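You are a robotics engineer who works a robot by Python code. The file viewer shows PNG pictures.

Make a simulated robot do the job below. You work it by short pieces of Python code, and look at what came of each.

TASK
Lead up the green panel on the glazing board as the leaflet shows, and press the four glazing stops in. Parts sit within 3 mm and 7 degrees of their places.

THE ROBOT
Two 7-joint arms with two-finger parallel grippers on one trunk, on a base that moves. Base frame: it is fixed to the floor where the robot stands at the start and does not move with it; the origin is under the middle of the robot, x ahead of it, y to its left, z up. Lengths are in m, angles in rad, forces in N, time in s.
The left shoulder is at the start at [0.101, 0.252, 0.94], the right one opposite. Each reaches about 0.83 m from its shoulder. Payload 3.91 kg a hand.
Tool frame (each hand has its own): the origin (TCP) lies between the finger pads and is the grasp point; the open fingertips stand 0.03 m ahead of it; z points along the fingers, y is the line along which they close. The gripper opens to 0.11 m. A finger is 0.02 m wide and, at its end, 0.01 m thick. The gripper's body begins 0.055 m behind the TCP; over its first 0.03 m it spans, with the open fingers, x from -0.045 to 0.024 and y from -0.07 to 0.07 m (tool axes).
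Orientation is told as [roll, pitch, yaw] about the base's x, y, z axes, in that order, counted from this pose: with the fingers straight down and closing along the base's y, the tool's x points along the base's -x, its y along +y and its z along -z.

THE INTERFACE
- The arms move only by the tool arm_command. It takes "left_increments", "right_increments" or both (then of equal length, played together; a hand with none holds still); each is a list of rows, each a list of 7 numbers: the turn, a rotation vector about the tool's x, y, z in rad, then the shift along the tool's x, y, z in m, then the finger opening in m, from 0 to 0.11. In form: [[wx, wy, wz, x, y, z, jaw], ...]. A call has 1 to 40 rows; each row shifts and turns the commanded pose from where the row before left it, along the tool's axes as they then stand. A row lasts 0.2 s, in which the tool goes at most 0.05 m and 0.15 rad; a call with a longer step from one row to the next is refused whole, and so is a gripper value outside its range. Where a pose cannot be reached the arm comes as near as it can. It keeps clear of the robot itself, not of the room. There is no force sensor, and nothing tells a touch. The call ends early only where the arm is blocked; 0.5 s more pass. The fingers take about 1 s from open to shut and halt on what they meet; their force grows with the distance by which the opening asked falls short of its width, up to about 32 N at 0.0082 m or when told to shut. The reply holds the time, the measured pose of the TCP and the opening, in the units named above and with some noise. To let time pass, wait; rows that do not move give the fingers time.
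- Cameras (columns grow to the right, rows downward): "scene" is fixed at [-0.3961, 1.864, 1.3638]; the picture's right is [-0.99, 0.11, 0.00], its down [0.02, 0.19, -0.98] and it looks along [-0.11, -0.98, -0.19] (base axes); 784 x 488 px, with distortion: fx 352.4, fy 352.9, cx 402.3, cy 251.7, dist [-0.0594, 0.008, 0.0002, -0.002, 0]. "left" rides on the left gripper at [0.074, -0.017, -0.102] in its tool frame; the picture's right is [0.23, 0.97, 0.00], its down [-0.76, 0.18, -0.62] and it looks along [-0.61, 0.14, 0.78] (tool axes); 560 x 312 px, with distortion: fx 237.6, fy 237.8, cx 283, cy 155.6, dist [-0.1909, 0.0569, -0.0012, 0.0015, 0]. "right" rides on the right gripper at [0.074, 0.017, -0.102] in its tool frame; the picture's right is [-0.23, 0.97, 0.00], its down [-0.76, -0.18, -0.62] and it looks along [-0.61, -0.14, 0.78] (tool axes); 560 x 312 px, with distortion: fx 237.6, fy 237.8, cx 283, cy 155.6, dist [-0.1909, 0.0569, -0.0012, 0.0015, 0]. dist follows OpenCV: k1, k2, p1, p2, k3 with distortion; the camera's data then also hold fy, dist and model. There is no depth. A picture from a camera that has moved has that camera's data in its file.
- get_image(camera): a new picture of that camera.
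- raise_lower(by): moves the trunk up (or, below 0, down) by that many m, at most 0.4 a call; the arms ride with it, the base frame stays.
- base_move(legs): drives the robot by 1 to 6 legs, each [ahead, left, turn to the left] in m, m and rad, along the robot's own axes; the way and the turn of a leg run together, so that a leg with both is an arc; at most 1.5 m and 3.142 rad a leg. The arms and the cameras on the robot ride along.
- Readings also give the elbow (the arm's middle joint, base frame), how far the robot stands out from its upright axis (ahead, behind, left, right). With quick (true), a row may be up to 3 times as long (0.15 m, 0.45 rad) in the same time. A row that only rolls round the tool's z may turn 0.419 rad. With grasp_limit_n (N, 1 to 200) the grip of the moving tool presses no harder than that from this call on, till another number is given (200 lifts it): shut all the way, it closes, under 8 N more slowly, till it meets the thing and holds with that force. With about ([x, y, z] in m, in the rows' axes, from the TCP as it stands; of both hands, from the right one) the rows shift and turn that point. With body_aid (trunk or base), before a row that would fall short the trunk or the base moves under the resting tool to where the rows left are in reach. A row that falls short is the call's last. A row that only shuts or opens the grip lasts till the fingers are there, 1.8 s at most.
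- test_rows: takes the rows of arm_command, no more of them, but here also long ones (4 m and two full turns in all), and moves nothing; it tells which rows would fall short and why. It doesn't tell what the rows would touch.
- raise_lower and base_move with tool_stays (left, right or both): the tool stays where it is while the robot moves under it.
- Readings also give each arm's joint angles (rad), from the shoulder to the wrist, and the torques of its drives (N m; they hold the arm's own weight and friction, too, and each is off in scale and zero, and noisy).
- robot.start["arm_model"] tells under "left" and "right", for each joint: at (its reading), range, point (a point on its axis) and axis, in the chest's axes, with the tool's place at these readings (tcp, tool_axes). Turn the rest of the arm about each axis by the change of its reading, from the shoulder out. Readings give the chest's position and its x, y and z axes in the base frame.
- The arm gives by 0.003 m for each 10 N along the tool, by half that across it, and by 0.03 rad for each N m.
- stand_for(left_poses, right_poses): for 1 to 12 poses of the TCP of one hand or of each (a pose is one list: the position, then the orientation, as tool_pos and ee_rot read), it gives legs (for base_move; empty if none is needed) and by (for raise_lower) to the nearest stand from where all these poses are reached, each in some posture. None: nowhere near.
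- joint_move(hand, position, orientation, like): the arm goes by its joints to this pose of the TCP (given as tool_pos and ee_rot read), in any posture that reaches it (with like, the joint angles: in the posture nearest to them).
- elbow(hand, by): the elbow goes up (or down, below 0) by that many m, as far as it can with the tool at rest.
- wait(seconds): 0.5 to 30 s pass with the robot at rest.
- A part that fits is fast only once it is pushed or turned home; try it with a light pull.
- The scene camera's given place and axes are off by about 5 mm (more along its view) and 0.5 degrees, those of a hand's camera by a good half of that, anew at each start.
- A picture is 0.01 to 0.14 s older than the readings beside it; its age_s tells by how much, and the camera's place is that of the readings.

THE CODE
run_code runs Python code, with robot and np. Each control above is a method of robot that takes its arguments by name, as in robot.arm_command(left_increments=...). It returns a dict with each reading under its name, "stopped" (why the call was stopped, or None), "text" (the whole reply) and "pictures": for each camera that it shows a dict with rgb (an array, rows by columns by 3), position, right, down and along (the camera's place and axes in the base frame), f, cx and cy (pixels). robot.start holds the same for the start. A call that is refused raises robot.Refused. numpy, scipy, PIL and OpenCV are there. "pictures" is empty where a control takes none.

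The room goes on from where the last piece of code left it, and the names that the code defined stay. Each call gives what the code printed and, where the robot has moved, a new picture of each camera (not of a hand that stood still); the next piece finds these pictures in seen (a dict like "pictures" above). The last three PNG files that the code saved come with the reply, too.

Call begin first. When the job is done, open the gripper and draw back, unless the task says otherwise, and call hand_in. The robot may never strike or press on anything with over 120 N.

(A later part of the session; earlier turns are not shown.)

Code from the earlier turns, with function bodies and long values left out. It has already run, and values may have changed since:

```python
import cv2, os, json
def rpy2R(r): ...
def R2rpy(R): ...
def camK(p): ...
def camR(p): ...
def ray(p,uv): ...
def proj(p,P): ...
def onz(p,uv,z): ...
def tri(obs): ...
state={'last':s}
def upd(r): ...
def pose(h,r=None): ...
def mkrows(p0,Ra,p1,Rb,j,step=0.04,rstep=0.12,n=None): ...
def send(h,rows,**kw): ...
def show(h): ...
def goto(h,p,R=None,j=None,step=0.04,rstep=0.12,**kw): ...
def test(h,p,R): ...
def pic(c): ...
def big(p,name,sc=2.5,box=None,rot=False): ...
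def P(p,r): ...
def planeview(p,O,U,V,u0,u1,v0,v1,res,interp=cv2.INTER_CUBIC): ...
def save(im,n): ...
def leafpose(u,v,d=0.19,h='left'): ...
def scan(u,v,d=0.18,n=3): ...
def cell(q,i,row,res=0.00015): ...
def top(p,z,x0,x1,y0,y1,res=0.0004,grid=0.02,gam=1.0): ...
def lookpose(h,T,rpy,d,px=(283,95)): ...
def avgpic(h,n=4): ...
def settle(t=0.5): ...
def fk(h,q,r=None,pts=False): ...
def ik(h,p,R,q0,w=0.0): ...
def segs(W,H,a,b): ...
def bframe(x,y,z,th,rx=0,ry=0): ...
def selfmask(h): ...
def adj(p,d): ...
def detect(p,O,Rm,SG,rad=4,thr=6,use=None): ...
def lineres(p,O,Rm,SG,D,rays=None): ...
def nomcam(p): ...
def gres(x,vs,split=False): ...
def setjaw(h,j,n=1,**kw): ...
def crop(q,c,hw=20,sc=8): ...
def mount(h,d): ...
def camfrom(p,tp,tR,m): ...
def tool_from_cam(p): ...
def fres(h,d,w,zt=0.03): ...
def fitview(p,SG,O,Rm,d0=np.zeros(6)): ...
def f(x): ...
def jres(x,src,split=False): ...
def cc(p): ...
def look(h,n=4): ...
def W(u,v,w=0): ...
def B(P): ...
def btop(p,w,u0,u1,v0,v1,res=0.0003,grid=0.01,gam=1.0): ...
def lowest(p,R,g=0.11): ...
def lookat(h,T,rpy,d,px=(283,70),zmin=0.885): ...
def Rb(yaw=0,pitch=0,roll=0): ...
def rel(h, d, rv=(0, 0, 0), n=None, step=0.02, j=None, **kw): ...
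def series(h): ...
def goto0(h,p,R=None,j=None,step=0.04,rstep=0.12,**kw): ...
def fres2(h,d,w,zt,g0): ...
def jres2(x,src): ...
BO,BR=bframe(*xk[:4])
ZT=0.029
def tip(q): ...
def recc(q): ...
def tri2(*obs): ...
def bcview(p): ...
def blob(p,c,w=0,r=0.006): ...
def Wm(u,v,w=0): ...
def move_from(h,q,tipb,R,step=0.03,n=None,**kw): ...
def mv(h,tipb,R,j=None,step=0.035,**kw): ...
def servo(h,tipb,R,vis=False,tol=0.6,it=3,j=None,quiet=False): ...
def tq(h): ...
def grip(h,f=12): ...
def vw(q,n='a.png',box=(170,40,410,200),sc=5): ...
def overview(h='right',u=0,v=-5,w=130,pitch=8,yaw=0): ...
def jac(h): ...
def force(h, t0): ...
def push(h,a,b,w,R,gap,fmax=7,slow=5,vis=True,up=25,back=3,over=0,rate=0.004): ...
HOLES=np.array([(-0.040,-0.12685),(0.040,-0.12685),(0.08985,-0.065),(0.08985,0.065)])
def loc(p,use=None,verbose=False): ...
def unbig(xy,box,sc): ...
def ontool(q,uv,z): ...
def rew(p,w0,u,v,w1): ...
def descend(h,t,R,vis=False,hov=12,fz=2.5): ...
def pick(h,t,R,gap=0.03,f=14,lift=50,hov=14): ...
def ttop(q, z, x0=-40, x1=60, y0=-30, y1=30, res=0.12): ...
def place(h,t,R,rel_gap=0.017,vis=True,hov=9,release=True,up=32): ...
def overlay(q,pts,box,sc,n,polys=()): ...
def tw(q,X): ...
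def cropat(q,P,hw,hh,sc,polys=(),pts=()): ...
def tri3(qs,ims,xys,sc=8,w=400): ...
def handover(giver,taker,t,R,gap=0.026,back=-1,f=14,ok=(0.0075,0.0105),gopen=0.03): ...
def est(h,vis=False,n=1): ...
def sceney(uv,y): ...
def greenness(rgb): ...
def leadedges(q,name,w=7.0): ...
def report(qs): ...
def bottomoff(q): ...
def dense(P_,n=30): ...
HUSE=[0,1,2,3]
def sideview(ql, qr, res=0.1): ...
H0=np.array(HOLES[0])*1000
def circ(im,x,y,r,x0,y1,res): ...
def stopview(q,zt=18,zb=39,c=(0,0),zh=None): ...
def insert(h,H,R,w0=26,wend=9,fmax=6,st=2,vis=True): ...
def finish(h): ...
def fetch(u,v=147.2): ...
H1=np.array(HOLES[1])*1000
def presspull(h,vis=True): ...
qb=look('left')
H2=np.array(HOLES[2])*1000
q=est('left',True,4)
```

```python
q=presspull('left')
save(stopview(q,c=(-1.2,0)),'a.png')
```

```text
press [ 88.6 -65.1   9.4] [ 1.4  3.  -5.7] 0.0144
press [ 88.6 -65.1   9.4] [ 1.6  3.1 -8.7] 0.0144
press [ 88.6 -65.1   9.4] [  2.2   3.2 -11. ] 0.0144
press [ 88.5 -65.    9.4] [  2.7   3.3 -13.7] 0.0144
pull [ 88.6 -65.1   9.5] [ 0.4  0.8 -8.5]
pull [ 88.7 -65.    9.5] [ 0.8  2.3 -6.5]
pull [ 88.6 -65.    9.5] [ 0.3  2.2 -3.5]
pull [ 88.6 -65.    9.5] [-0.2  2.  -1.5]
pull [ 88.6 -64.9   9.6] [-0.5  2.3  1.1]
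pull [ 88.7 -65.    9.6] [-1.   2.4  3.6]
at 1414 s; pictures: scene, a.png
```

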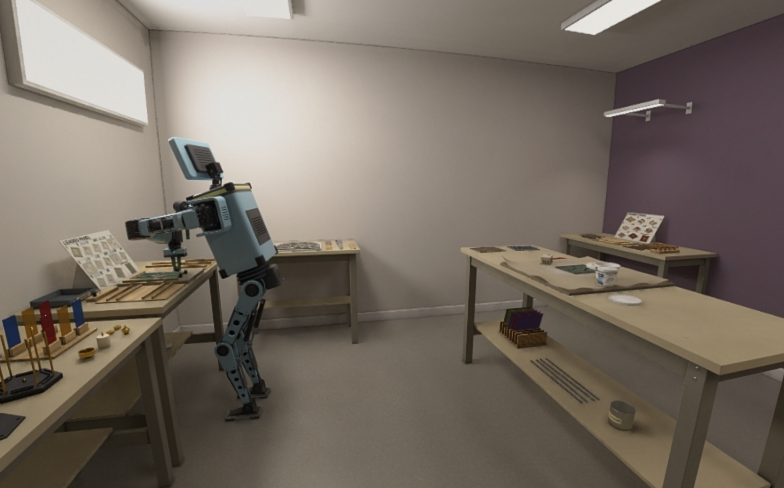

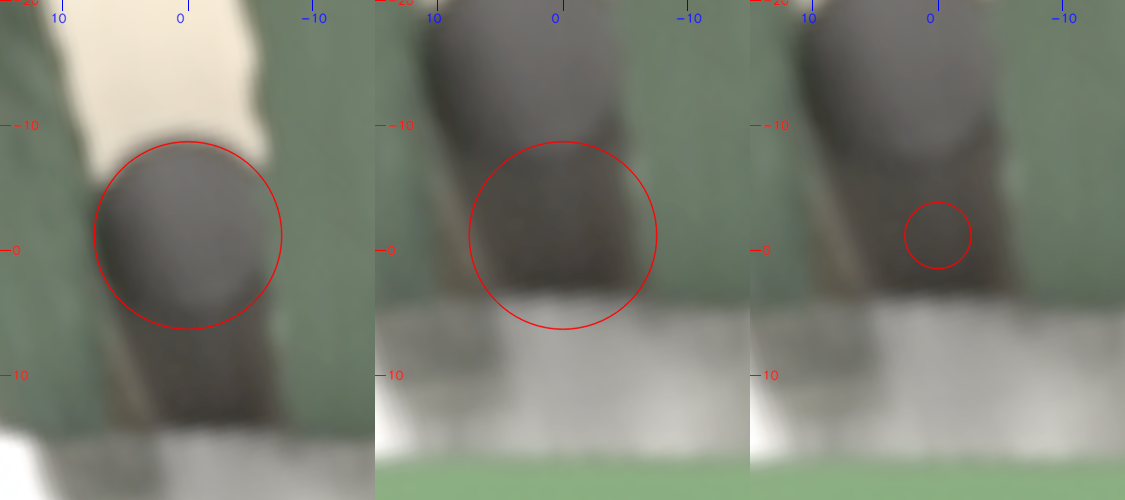

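```python
rel('left',BR@np.array([0,0,-0.001]),step=0.002)
q=finish('left')
save(cv2.resize(q['rgb'][20:180,160:400],None,fx=4,fy=4,interpolation=cv2.INTER_CUBIC)[::-1,::-1],'b.png')
mv('left',(-100,30,90),Rb(-45),j=0.03)
mv('left',(-337.6,147,60),Rb(0),j=0.03)
qb=servo('left',(-337.6,147,42),Rb(0))
qb=look('left')
save(btop(qb,0.0205,-0.385,-0.285,0.12,0.175,0.00012),'a.png')
```

```text
re-press [ 88.7 -65.    9.6] [ 4.   3.9 -9.3]
ease [ 88.7 -65.    9.6] [ 2.5  2.6 -4.2]
left tip [-335.5  148.5   42.2] ang err 0.20 gap 0.0296
at 1424 s; pictures: scene, left, b.png, a.png
```

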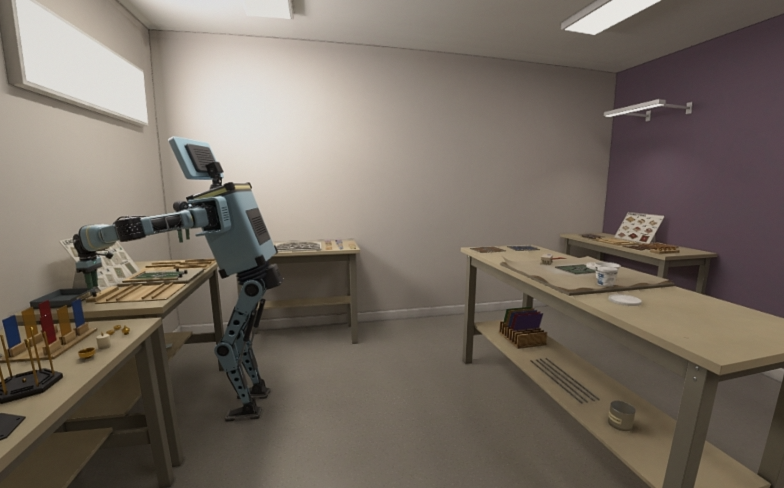

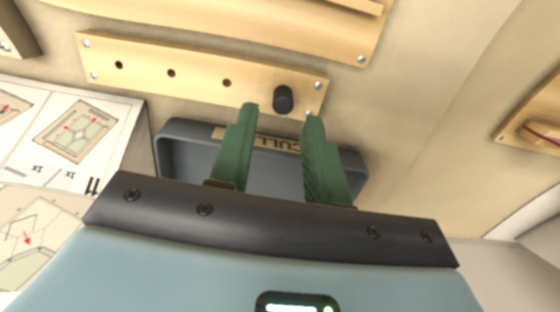

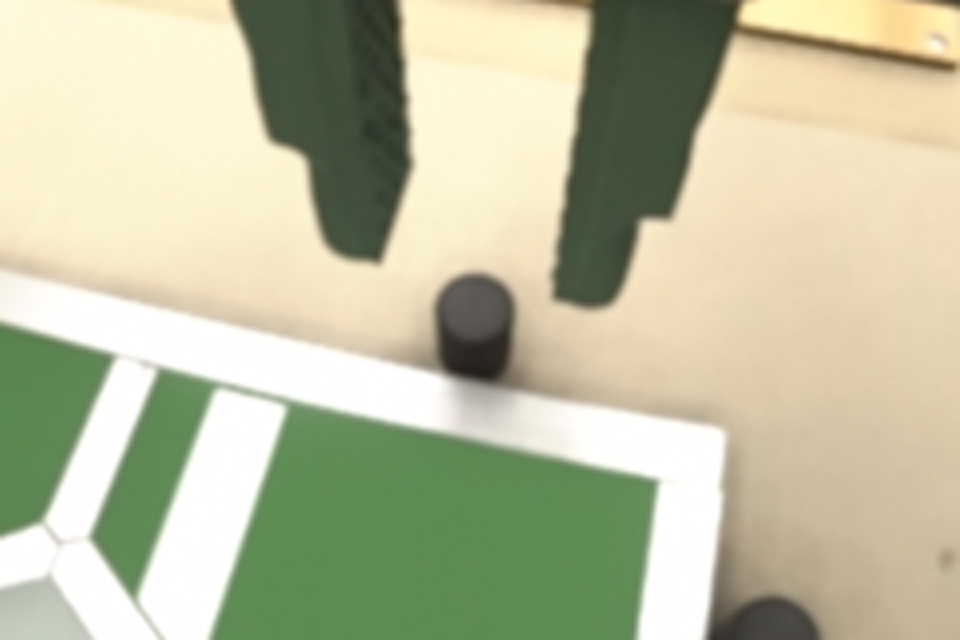

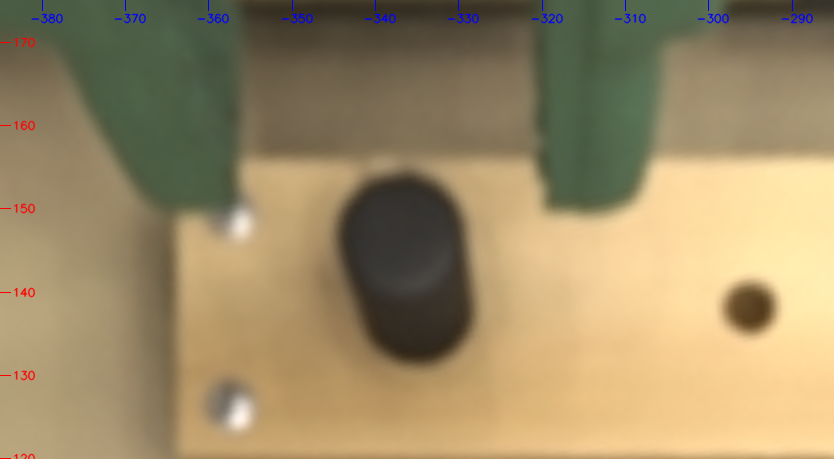

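```python
fetch(-337.1,146.7)
H3=np.array(HOLES[3])*1000
mv('left',(-100,50,90),Rb(-45))
mv('left',(H3[0],H3[1],70),Rb(-90))
q=servo('left',(H3[0],H3[1],37),Rb(-90),vis=True)
q=est('left',True,6);qn=look('left',1);print(tip(q),tip(qn))
save(stopview(q),'a.png')
```

```text
down at [-337.4  145.9    8.6] F [ 0.1 -0.7  2. ]
gap 0.0146
gripped [-337.4  147.6    9.2]
gap 0.0146
left tip [90.3 64.5 35.5] ang err 0.28 gap 0.0146
[90.2977 64.5012 35.4929] [90.2977 64.5012 35.4929]
at 1438 s; pictures: scene, left, a.png
```

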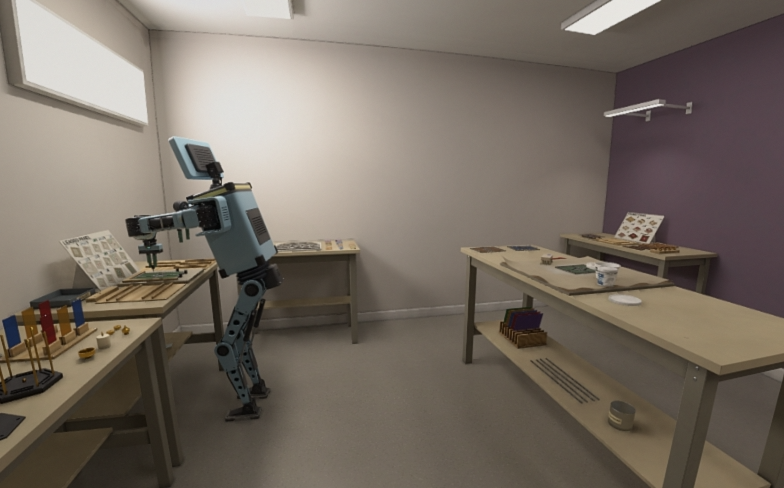

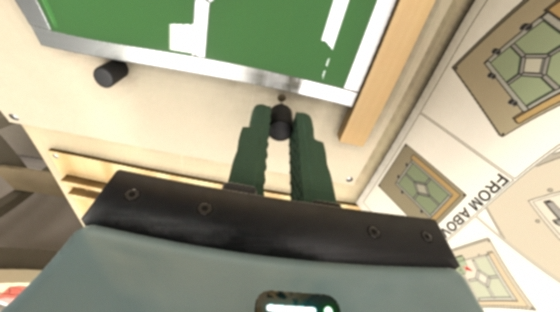

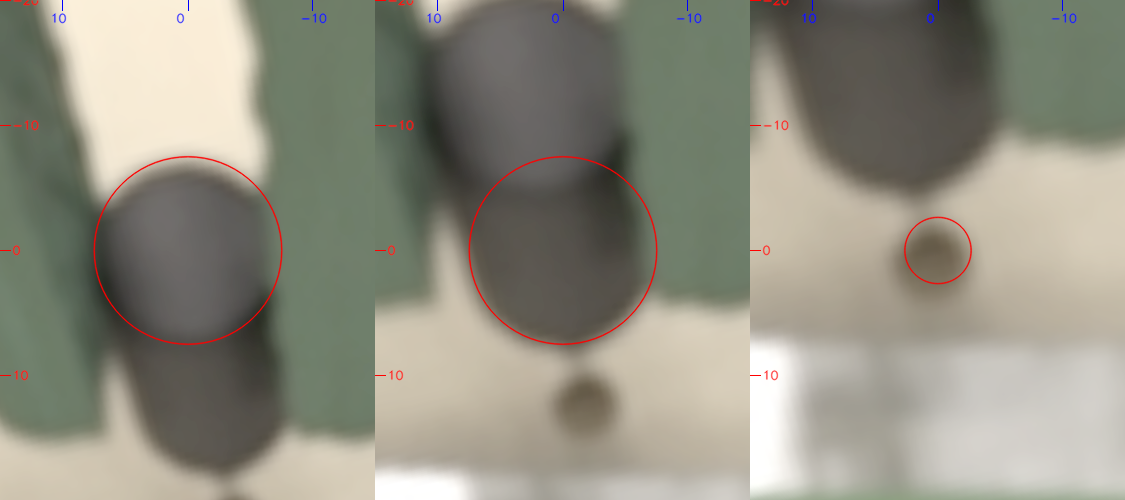

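```python
HUSE.remove(3)
q=insert('left',np.array([90.4,65.05]),Rb(-90),w0=26.5,vis=False,wend=9.3)
q=look('left')
save(stopview(q,c=(0.7,0)),'a.png')
```

```text
left tip [91.7 64.6 27.9] ang err 0.49 gap 0.0146
left tip [91.5 66.9 26.4] ang err 0.33 gap 0.0146
[90.8 64.8 24.5] [-0.5 -0.4  1. ] 0.0146
[88.9 65.4 22.2] [-0.5 -0.7  1.7] 0.0146
[89.9 64.6 20.4] [ 0.5 -2.9 -0.1] 0.0146
[90.8 64.8 19.1] [ 2.1 -1.1 -0.8] 0.0146
[90.2 64.8 17.6] [ 0.7 -1.4  0.8] 0.0146
[90.6 65.  15.8] [2.1 1.3 1. ] 0.0146
[90.6 65.2 13.2] [ 2.2  0.4 -0.4] 0.0146
[90.3 64.9 11.3] [ 2.4 -0.3 -0.4] 0.0146
[89.5 65.6  9.9] [3.9 1.4 0.4] 0.0146
[89.7 65.4  9.5] [ 4.4  1.9 -1.8] 0.0146
at 1447 s; pictures: scene, left, a.png
```

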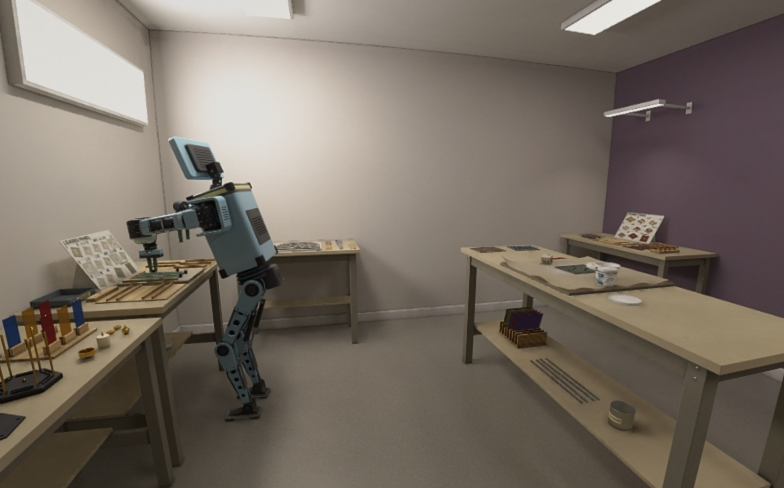

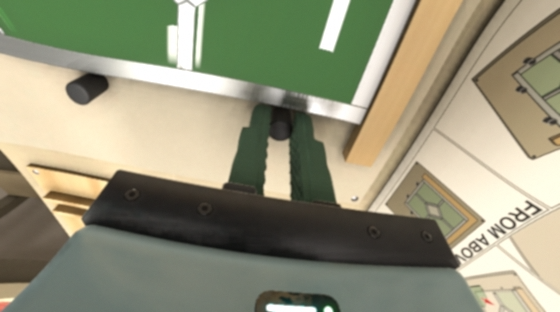

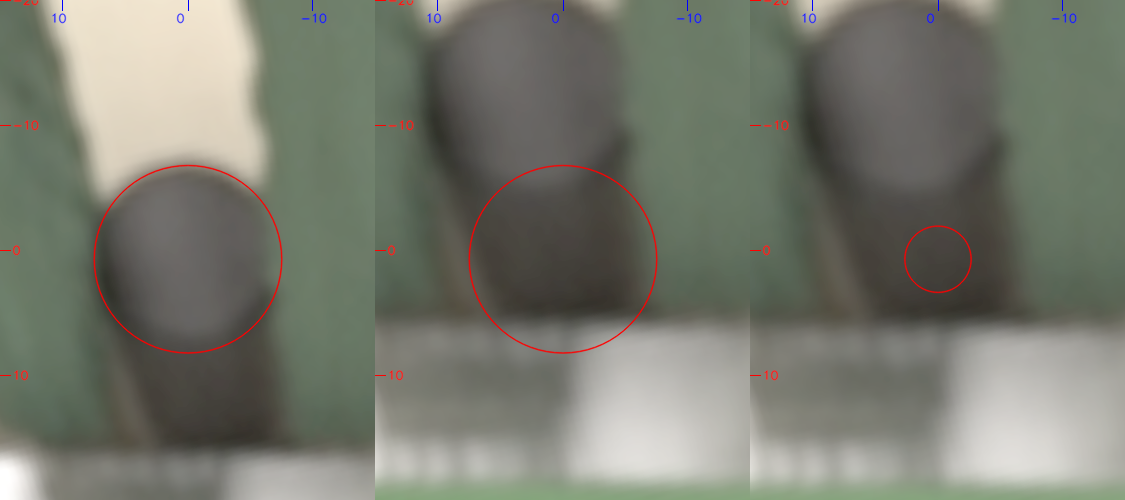

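```python
rel('left',BR@np.array([-0.0006,-0.0002,0]),step=0.002);print(force('left',state['t0']))
q=presspull('left',vis=False)
save(stopview(q,c=(0.7,0)),'a.png')
```

```text
[ 5.2  1.5 -2.2]
press [90.1 64.9  9.3] [ 5.   0.  -4.5] 0.0146
press [90.1 64.9  9.3] [ 5.1  0.8 -6.8] 0.0146
press [89.8 65.9  9.7] [ 5.2 -1.5 -8.7] 0.0146
press [89.8 65.9  9.7] [ 5.6 -0.4 -9.8] 0.0146
press [89.8 65.9  9.7] [  6.3   1.1 -13.6] 0.0146
pull [89.9 65.9  9.7] [  5.5   0.2 -12.1]
pull [89.8 65.9  9.7] [ 4.9 -1.9 -8.9]
pull [89.8 65.9  9.7] [ 3.1 -1.3 -7.3]
pull [89.9 66.   9.7] [ 3.9 -0.  -2.8]
pull [89.9 66.   9.7] [ 3.5 -0.8  0.1]
pull [89.9 66.   9.7] [ 1.9 -0.8  1.9]
pull [89.9 66.   9.7] [ 2.6 -0.7  3.7]
at 1452 s; pictures: scene, a.png
```

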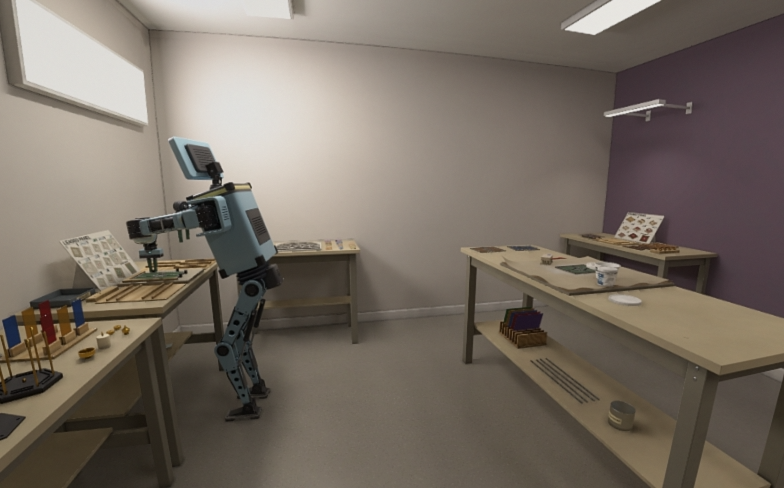

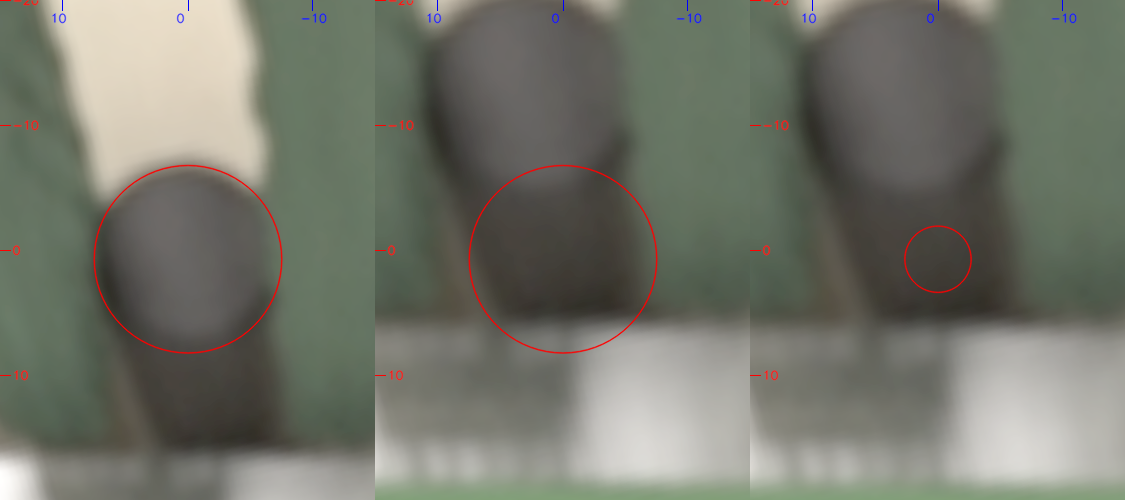

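```python
t0=state['t0']
rel('left',BR@np.array([0,0,0.001]),step=0.002);q=look('left',1);print(tip(q).round(1),force('left',t0))
rel('left',BR@np.array([0,0,-0.003]),step=0.002)
q=finish('left')
mv('left',(0,-5,130),Rb(0,8),j=0.11);settle();q1=look('left',6)
mv('left',(20,-40,110),Rb(-90,0),j=0.11);settle();q2=look('left',6)
mv('left',(-260,-20,150),Rb(0))
mv('right',(0,-5,130),Rb(0,8),j=0.11);settle();q3=look('right',6)
save(np.hstack([btop(q_,0.0073,-0.11,0.115,-0.15,0.145,0.0004,grid=0.02) for q_ in (q1,q3)]),'a.png')
report([q1,q3])
```

```text
[89.7 65.7 10.1] [ 0.5 -2.   5.8]
re-press [89.7 65.7 10.1] [ 1.9  0.4 -7.4]
ease [89.7 65.7 10.1] [ 3.1 -0.2 -4.3]
 topspoke [ 1. -0.]   -0.5   0.2   |  -0.6  -0.2   |
 botspoke [1. 0.]    0.1   0.8   |   0.2   0.7   |
   Lspoke [0. 1.]    1.6   2.4   |   1.3     -   |
   Rspoke [-0.  1.]    1.4     -   |   1.4     -   |
       TL [ 0.8 -0.5]   -1.6     -   |  -1.3     -   |
       TR [0.8 0.5]      -   1.6   |     -   1.1   |
       BL [0.8 0.5]    1.2     -   |   1.0     -   |
       BR [ 0.8 -0.5]      -  -0.5   |     -  -0.6   |
      top [-0.  1.]    0.3     -   |   0.0     -   |
   bottom [-0.  1.]       --       |      --       |
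     left [ 1. -0.]      -   0.9   |     -   0.4   |
    right [ 1. -0.]   -0.2     -   |  -0.1     -   |
at 1470 s; pictures: scene, right, left, a.png
```

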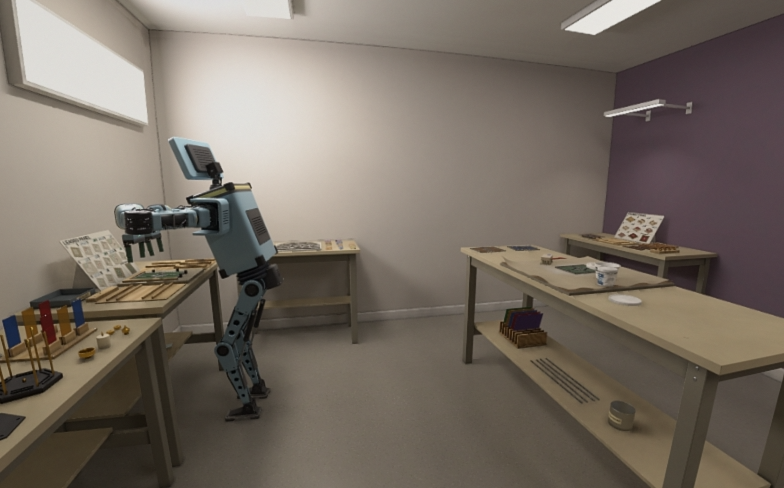

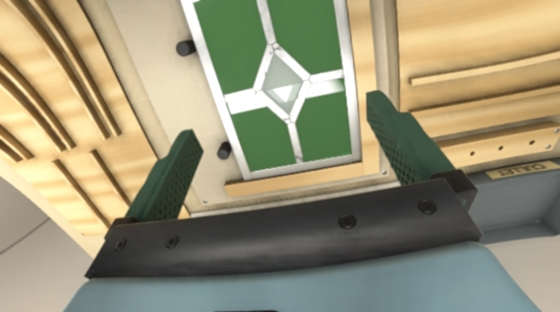

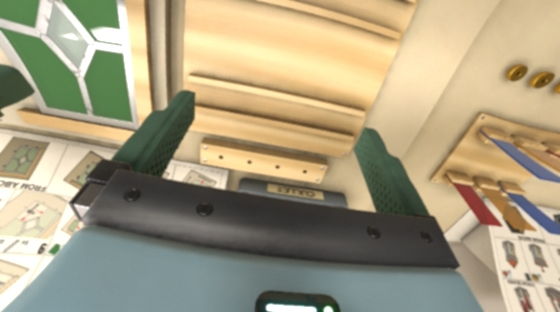

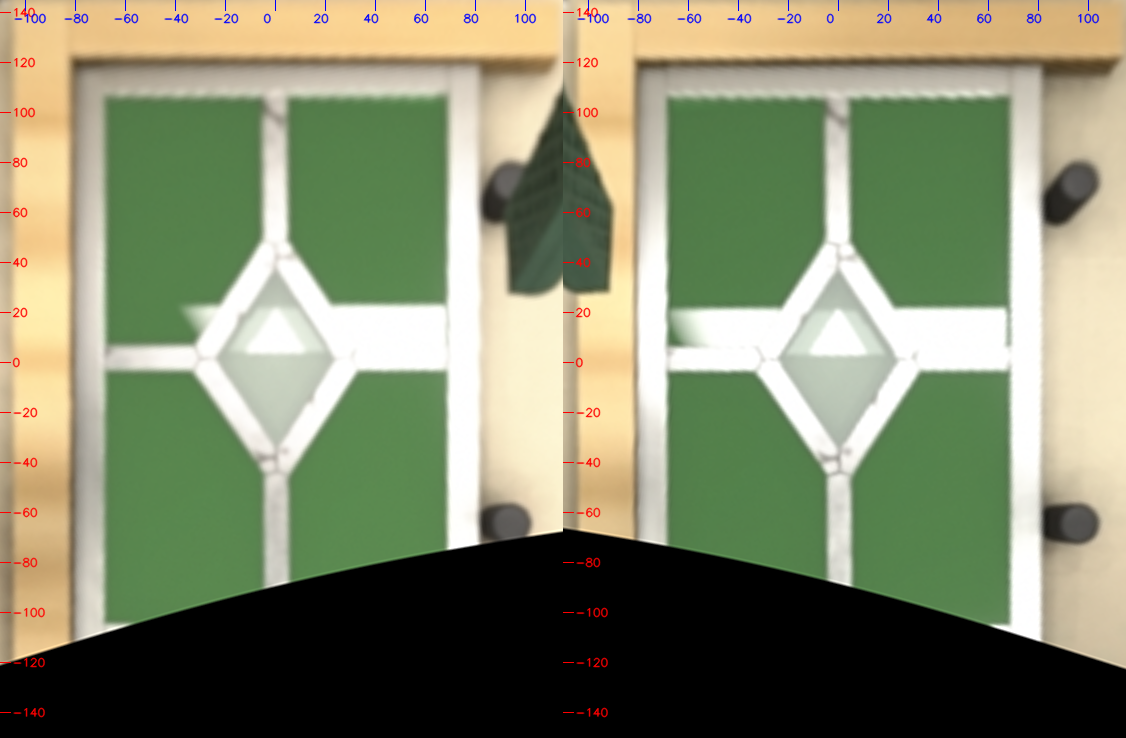

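```python
mv('right',(330,-40,150),Rb(0))
def toppress(h,H,R):
    mv(h,(H[0],H[1],45),R,j=0.0)
    q=servo(h,(H[0],H[1],26),R,it=2,quiet=True)
    t0=tq(h);ws=[]
    move_from(h,q,(H[0],H[1],22.5),R,0.003)
    for i in range(10):
        rel(h,BR@np.array([0,0,-0.0012]),step=0.002);q=look(h,1);F=force(h,t0)
        ws.append((round(tip(q)[2],1),F[2]))
        if F[2]<-17: break
    print(H,tip(q).round(1),F,[(float(a),float(b)) for a,b in ws])
    rel(h,[0,0,0.012],step=0.006);rel(h,[0,0,0.02])
setjaw('left',0.0,grasp_limit_n=10)
mv('left',(-100,-100,80),Rb(0))
toppress('left',H0,Rb(0));toppress('left',H1,Rb(0))
toppress('left',H2,Rb(-45));toppress('left',H3,Rb(-45))
```

```text
[ -40.   -126.85] [ -38.8 -126.2   21.4] [  2.9   1.7 -19.9] [(22.9, -4.3), (21.6, -3.8), (21.5, -6.9), (21.5, -11.2), (21.4, -13.5), (21.5, -15.9), (21.4, -19.9)]
[  40.   -126.85] [  40.2 -127.8   22.4] [  3.2   2.  -18.7] [(22.0, -5.3), (22.0, -5.2), (21.9, -10.4), (21.9, -14.2), (22.4, -18.7)]
[ 89.85 -65.  ] [ 88.7 -65.1  21.8] [  2.3   1.4 -18.2] [(21.6, -6.2), (21.6, -8.8), (21.6, -10.7), (21.6, -12.5), (21.8, -14.7), (21.8, -18.2)]
[89.85 65.  ] [89.8 64.8 21.6] [  1.2  -0.1 -19.3] [(22.3, -0.2), (22.0, -3.6), (22.0, -6.7), (22.0, -9.0), (22.0, -11.3), (21.9, -11.4), (21.6, -13.3), (21.6, -15.9), (21.6, -19.3)]
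at 1512 s; pictures: scene, right, left
```

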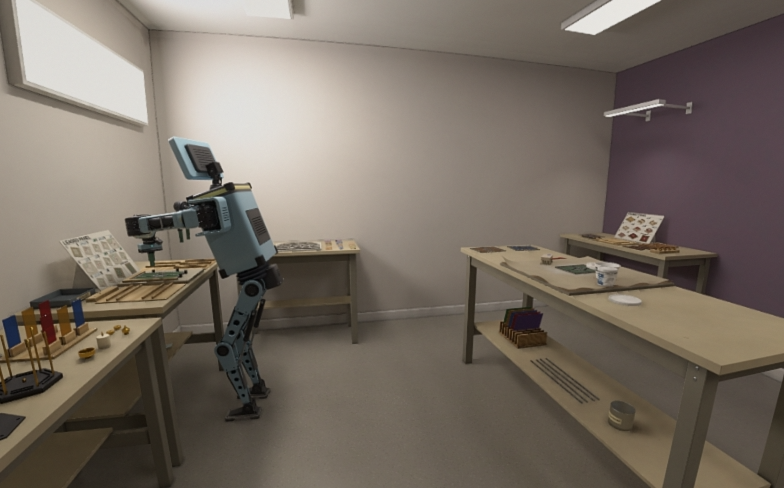

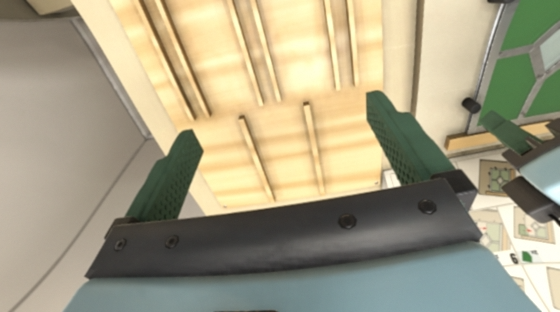

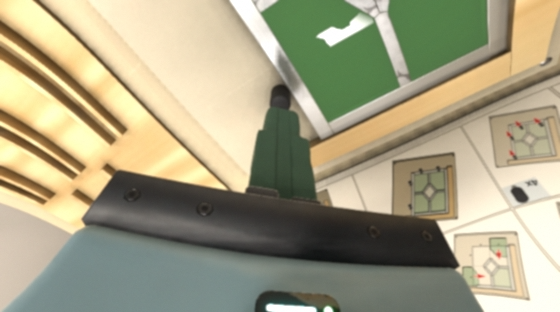

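```python
mv('left',(0,-60,140),Rb(0,8),j=0.11);setjaw('left',0.11);settle();q1=look('left',6)
mv('left',(-260,-20,170),Rb(0))
mv('right',(10,-60,140),Rb(0,8),j=0.11);settle();q3=look('right',6)
save(np.hstack([btop(q_,0.0073,-0.11,0.115,-0.15,0.145,0.0004,grid=0.02) for q_ in (q1,q3)]),'a.png')
report([q1,q3])
mv('right',(60,-70,160),Rb(0,0,45));mv('right',(70,-90,125),Rb(0,0,60));settle();q4=look('right',6)
save(cv2.resize(q4['rgb'],None,fx=2.4,fy=2.4,interpolation=cv2.INTER_CUBIC),'b.png')
```

```text
topspoke [ 1. -0.]   -0.7   0.2   |  -1.0  -0.4   |
 botspoke [1. 0.]    0.0   0.9   |  -0.1   0.3   |
   Lspoke [0. 1.]    0.6   1.5   |   0.7   1.5   |
   Rspoke [-0.  1.]    0.5   2.1   |   0.6   1.7   |
       TL [ 0.8 -0.5]   -0.9     -   |  -1.1     -   |
       TR [0.8 0.5]      -   1.0   |     -   0.4   |
       BL [0.8 0.5]       --       |  -0.1     -   |
       BR [ 0.8 -0.5]       --       |     -  -0.3   |
      top [-0.  1.]       --       |  -1.5     -   |
   bottom [-0.  1.]      -   0.9   |     -   0.9   |
     left [ 1. -0.]      -   1.0   |     -   0.3   |
    right [ 1. -0.]   -0.4     -   |  -0.6     -   |
at 1524 s; pictures: scene, right, left, a.png, b.png
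```

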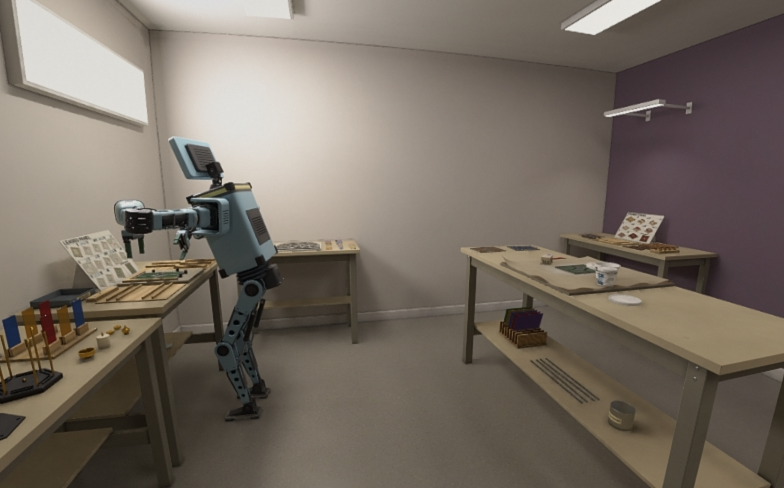

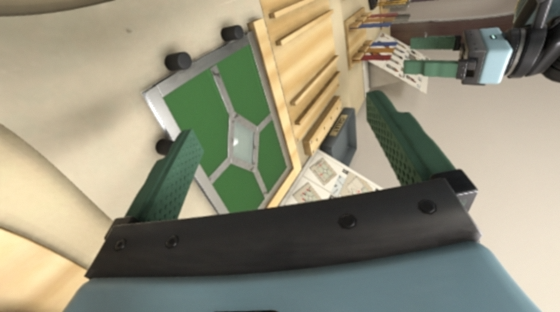

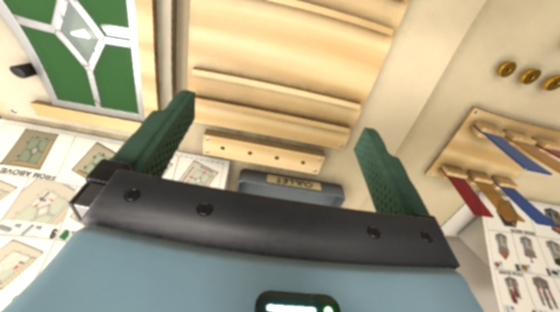

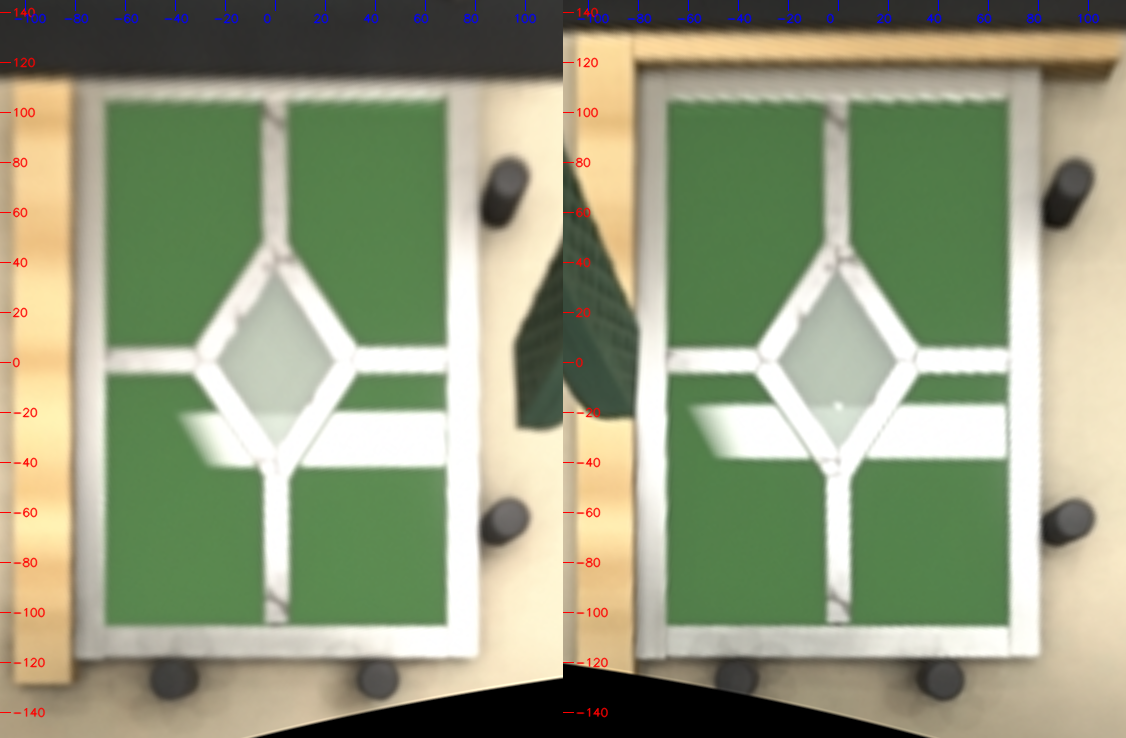

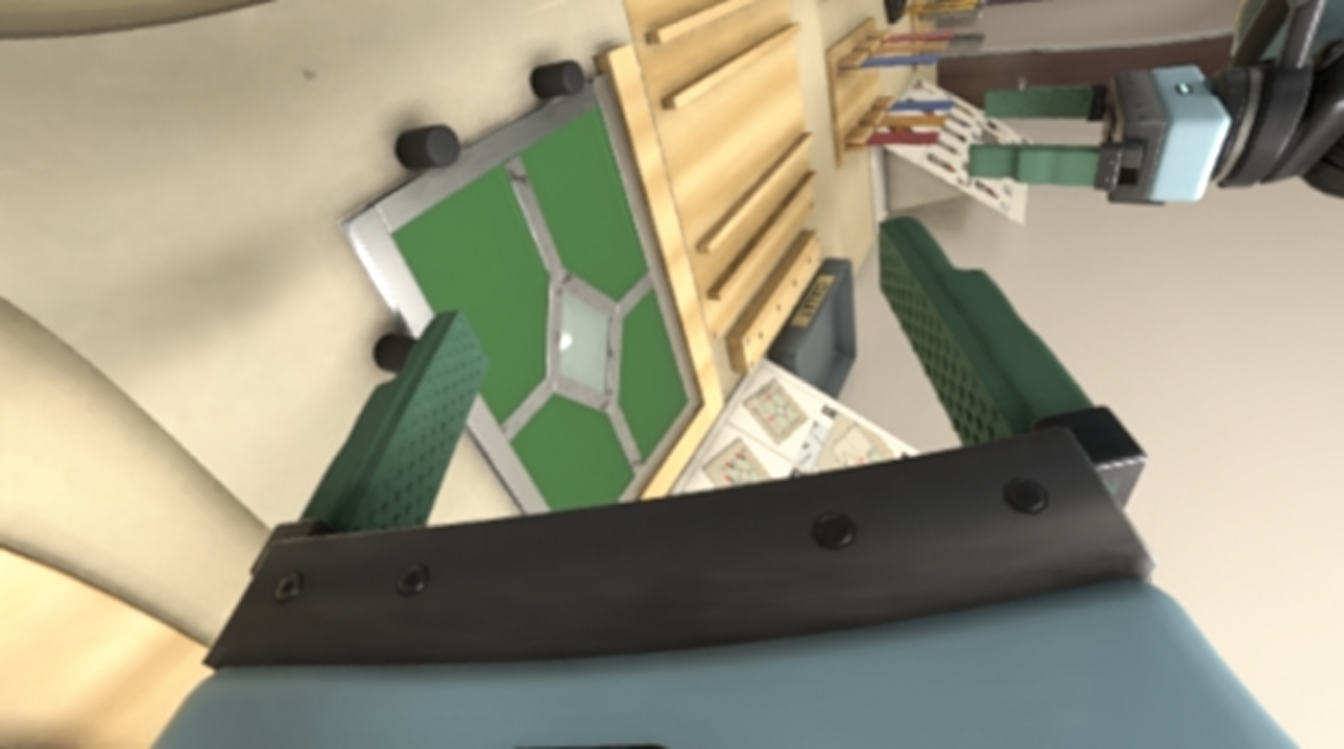

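```python
mv('right',(150,-80,190),Rb(0,0,30))
mv('right',(300,-60,200),Rb(0),j=0.11)
mv('left',(-260,-60,200),Rb(0),j=0.11)
settle(2)
print(tip(look('left',1)),tip(look('right',1)),state['last']['left_finger_gap'],state['last']['right_finger_gap'])
```

```text
[-261.4545  -59.9079  201.1476] [298.4399 -60.3137 204.0607] 0.11 0.1101
at 1530 s; pictures: scene, right, left
```

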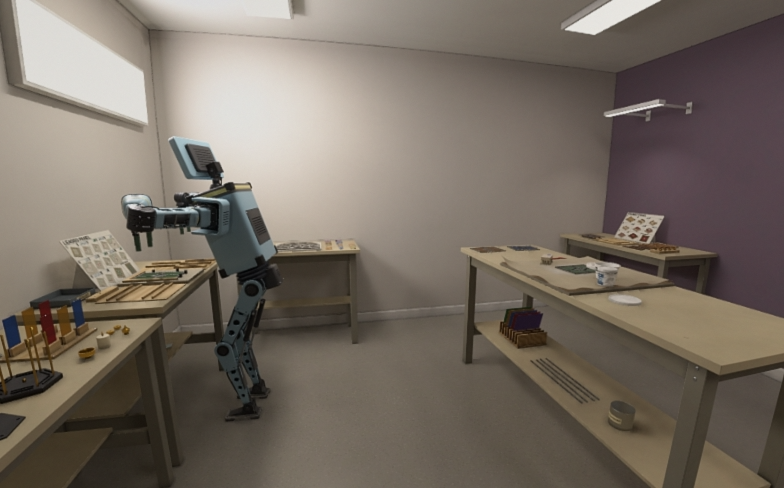

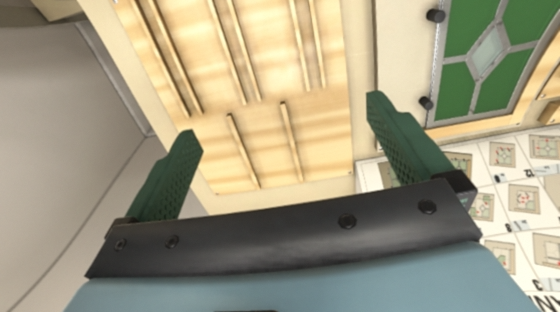

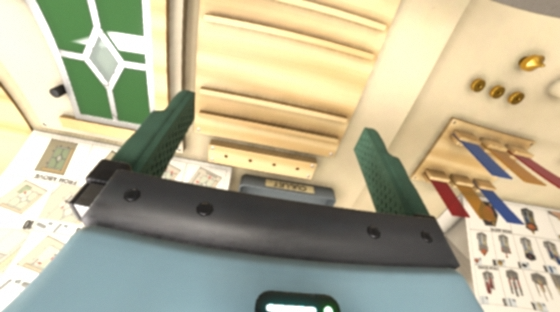

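Request:
hand_in()

```text
Handed in.
```

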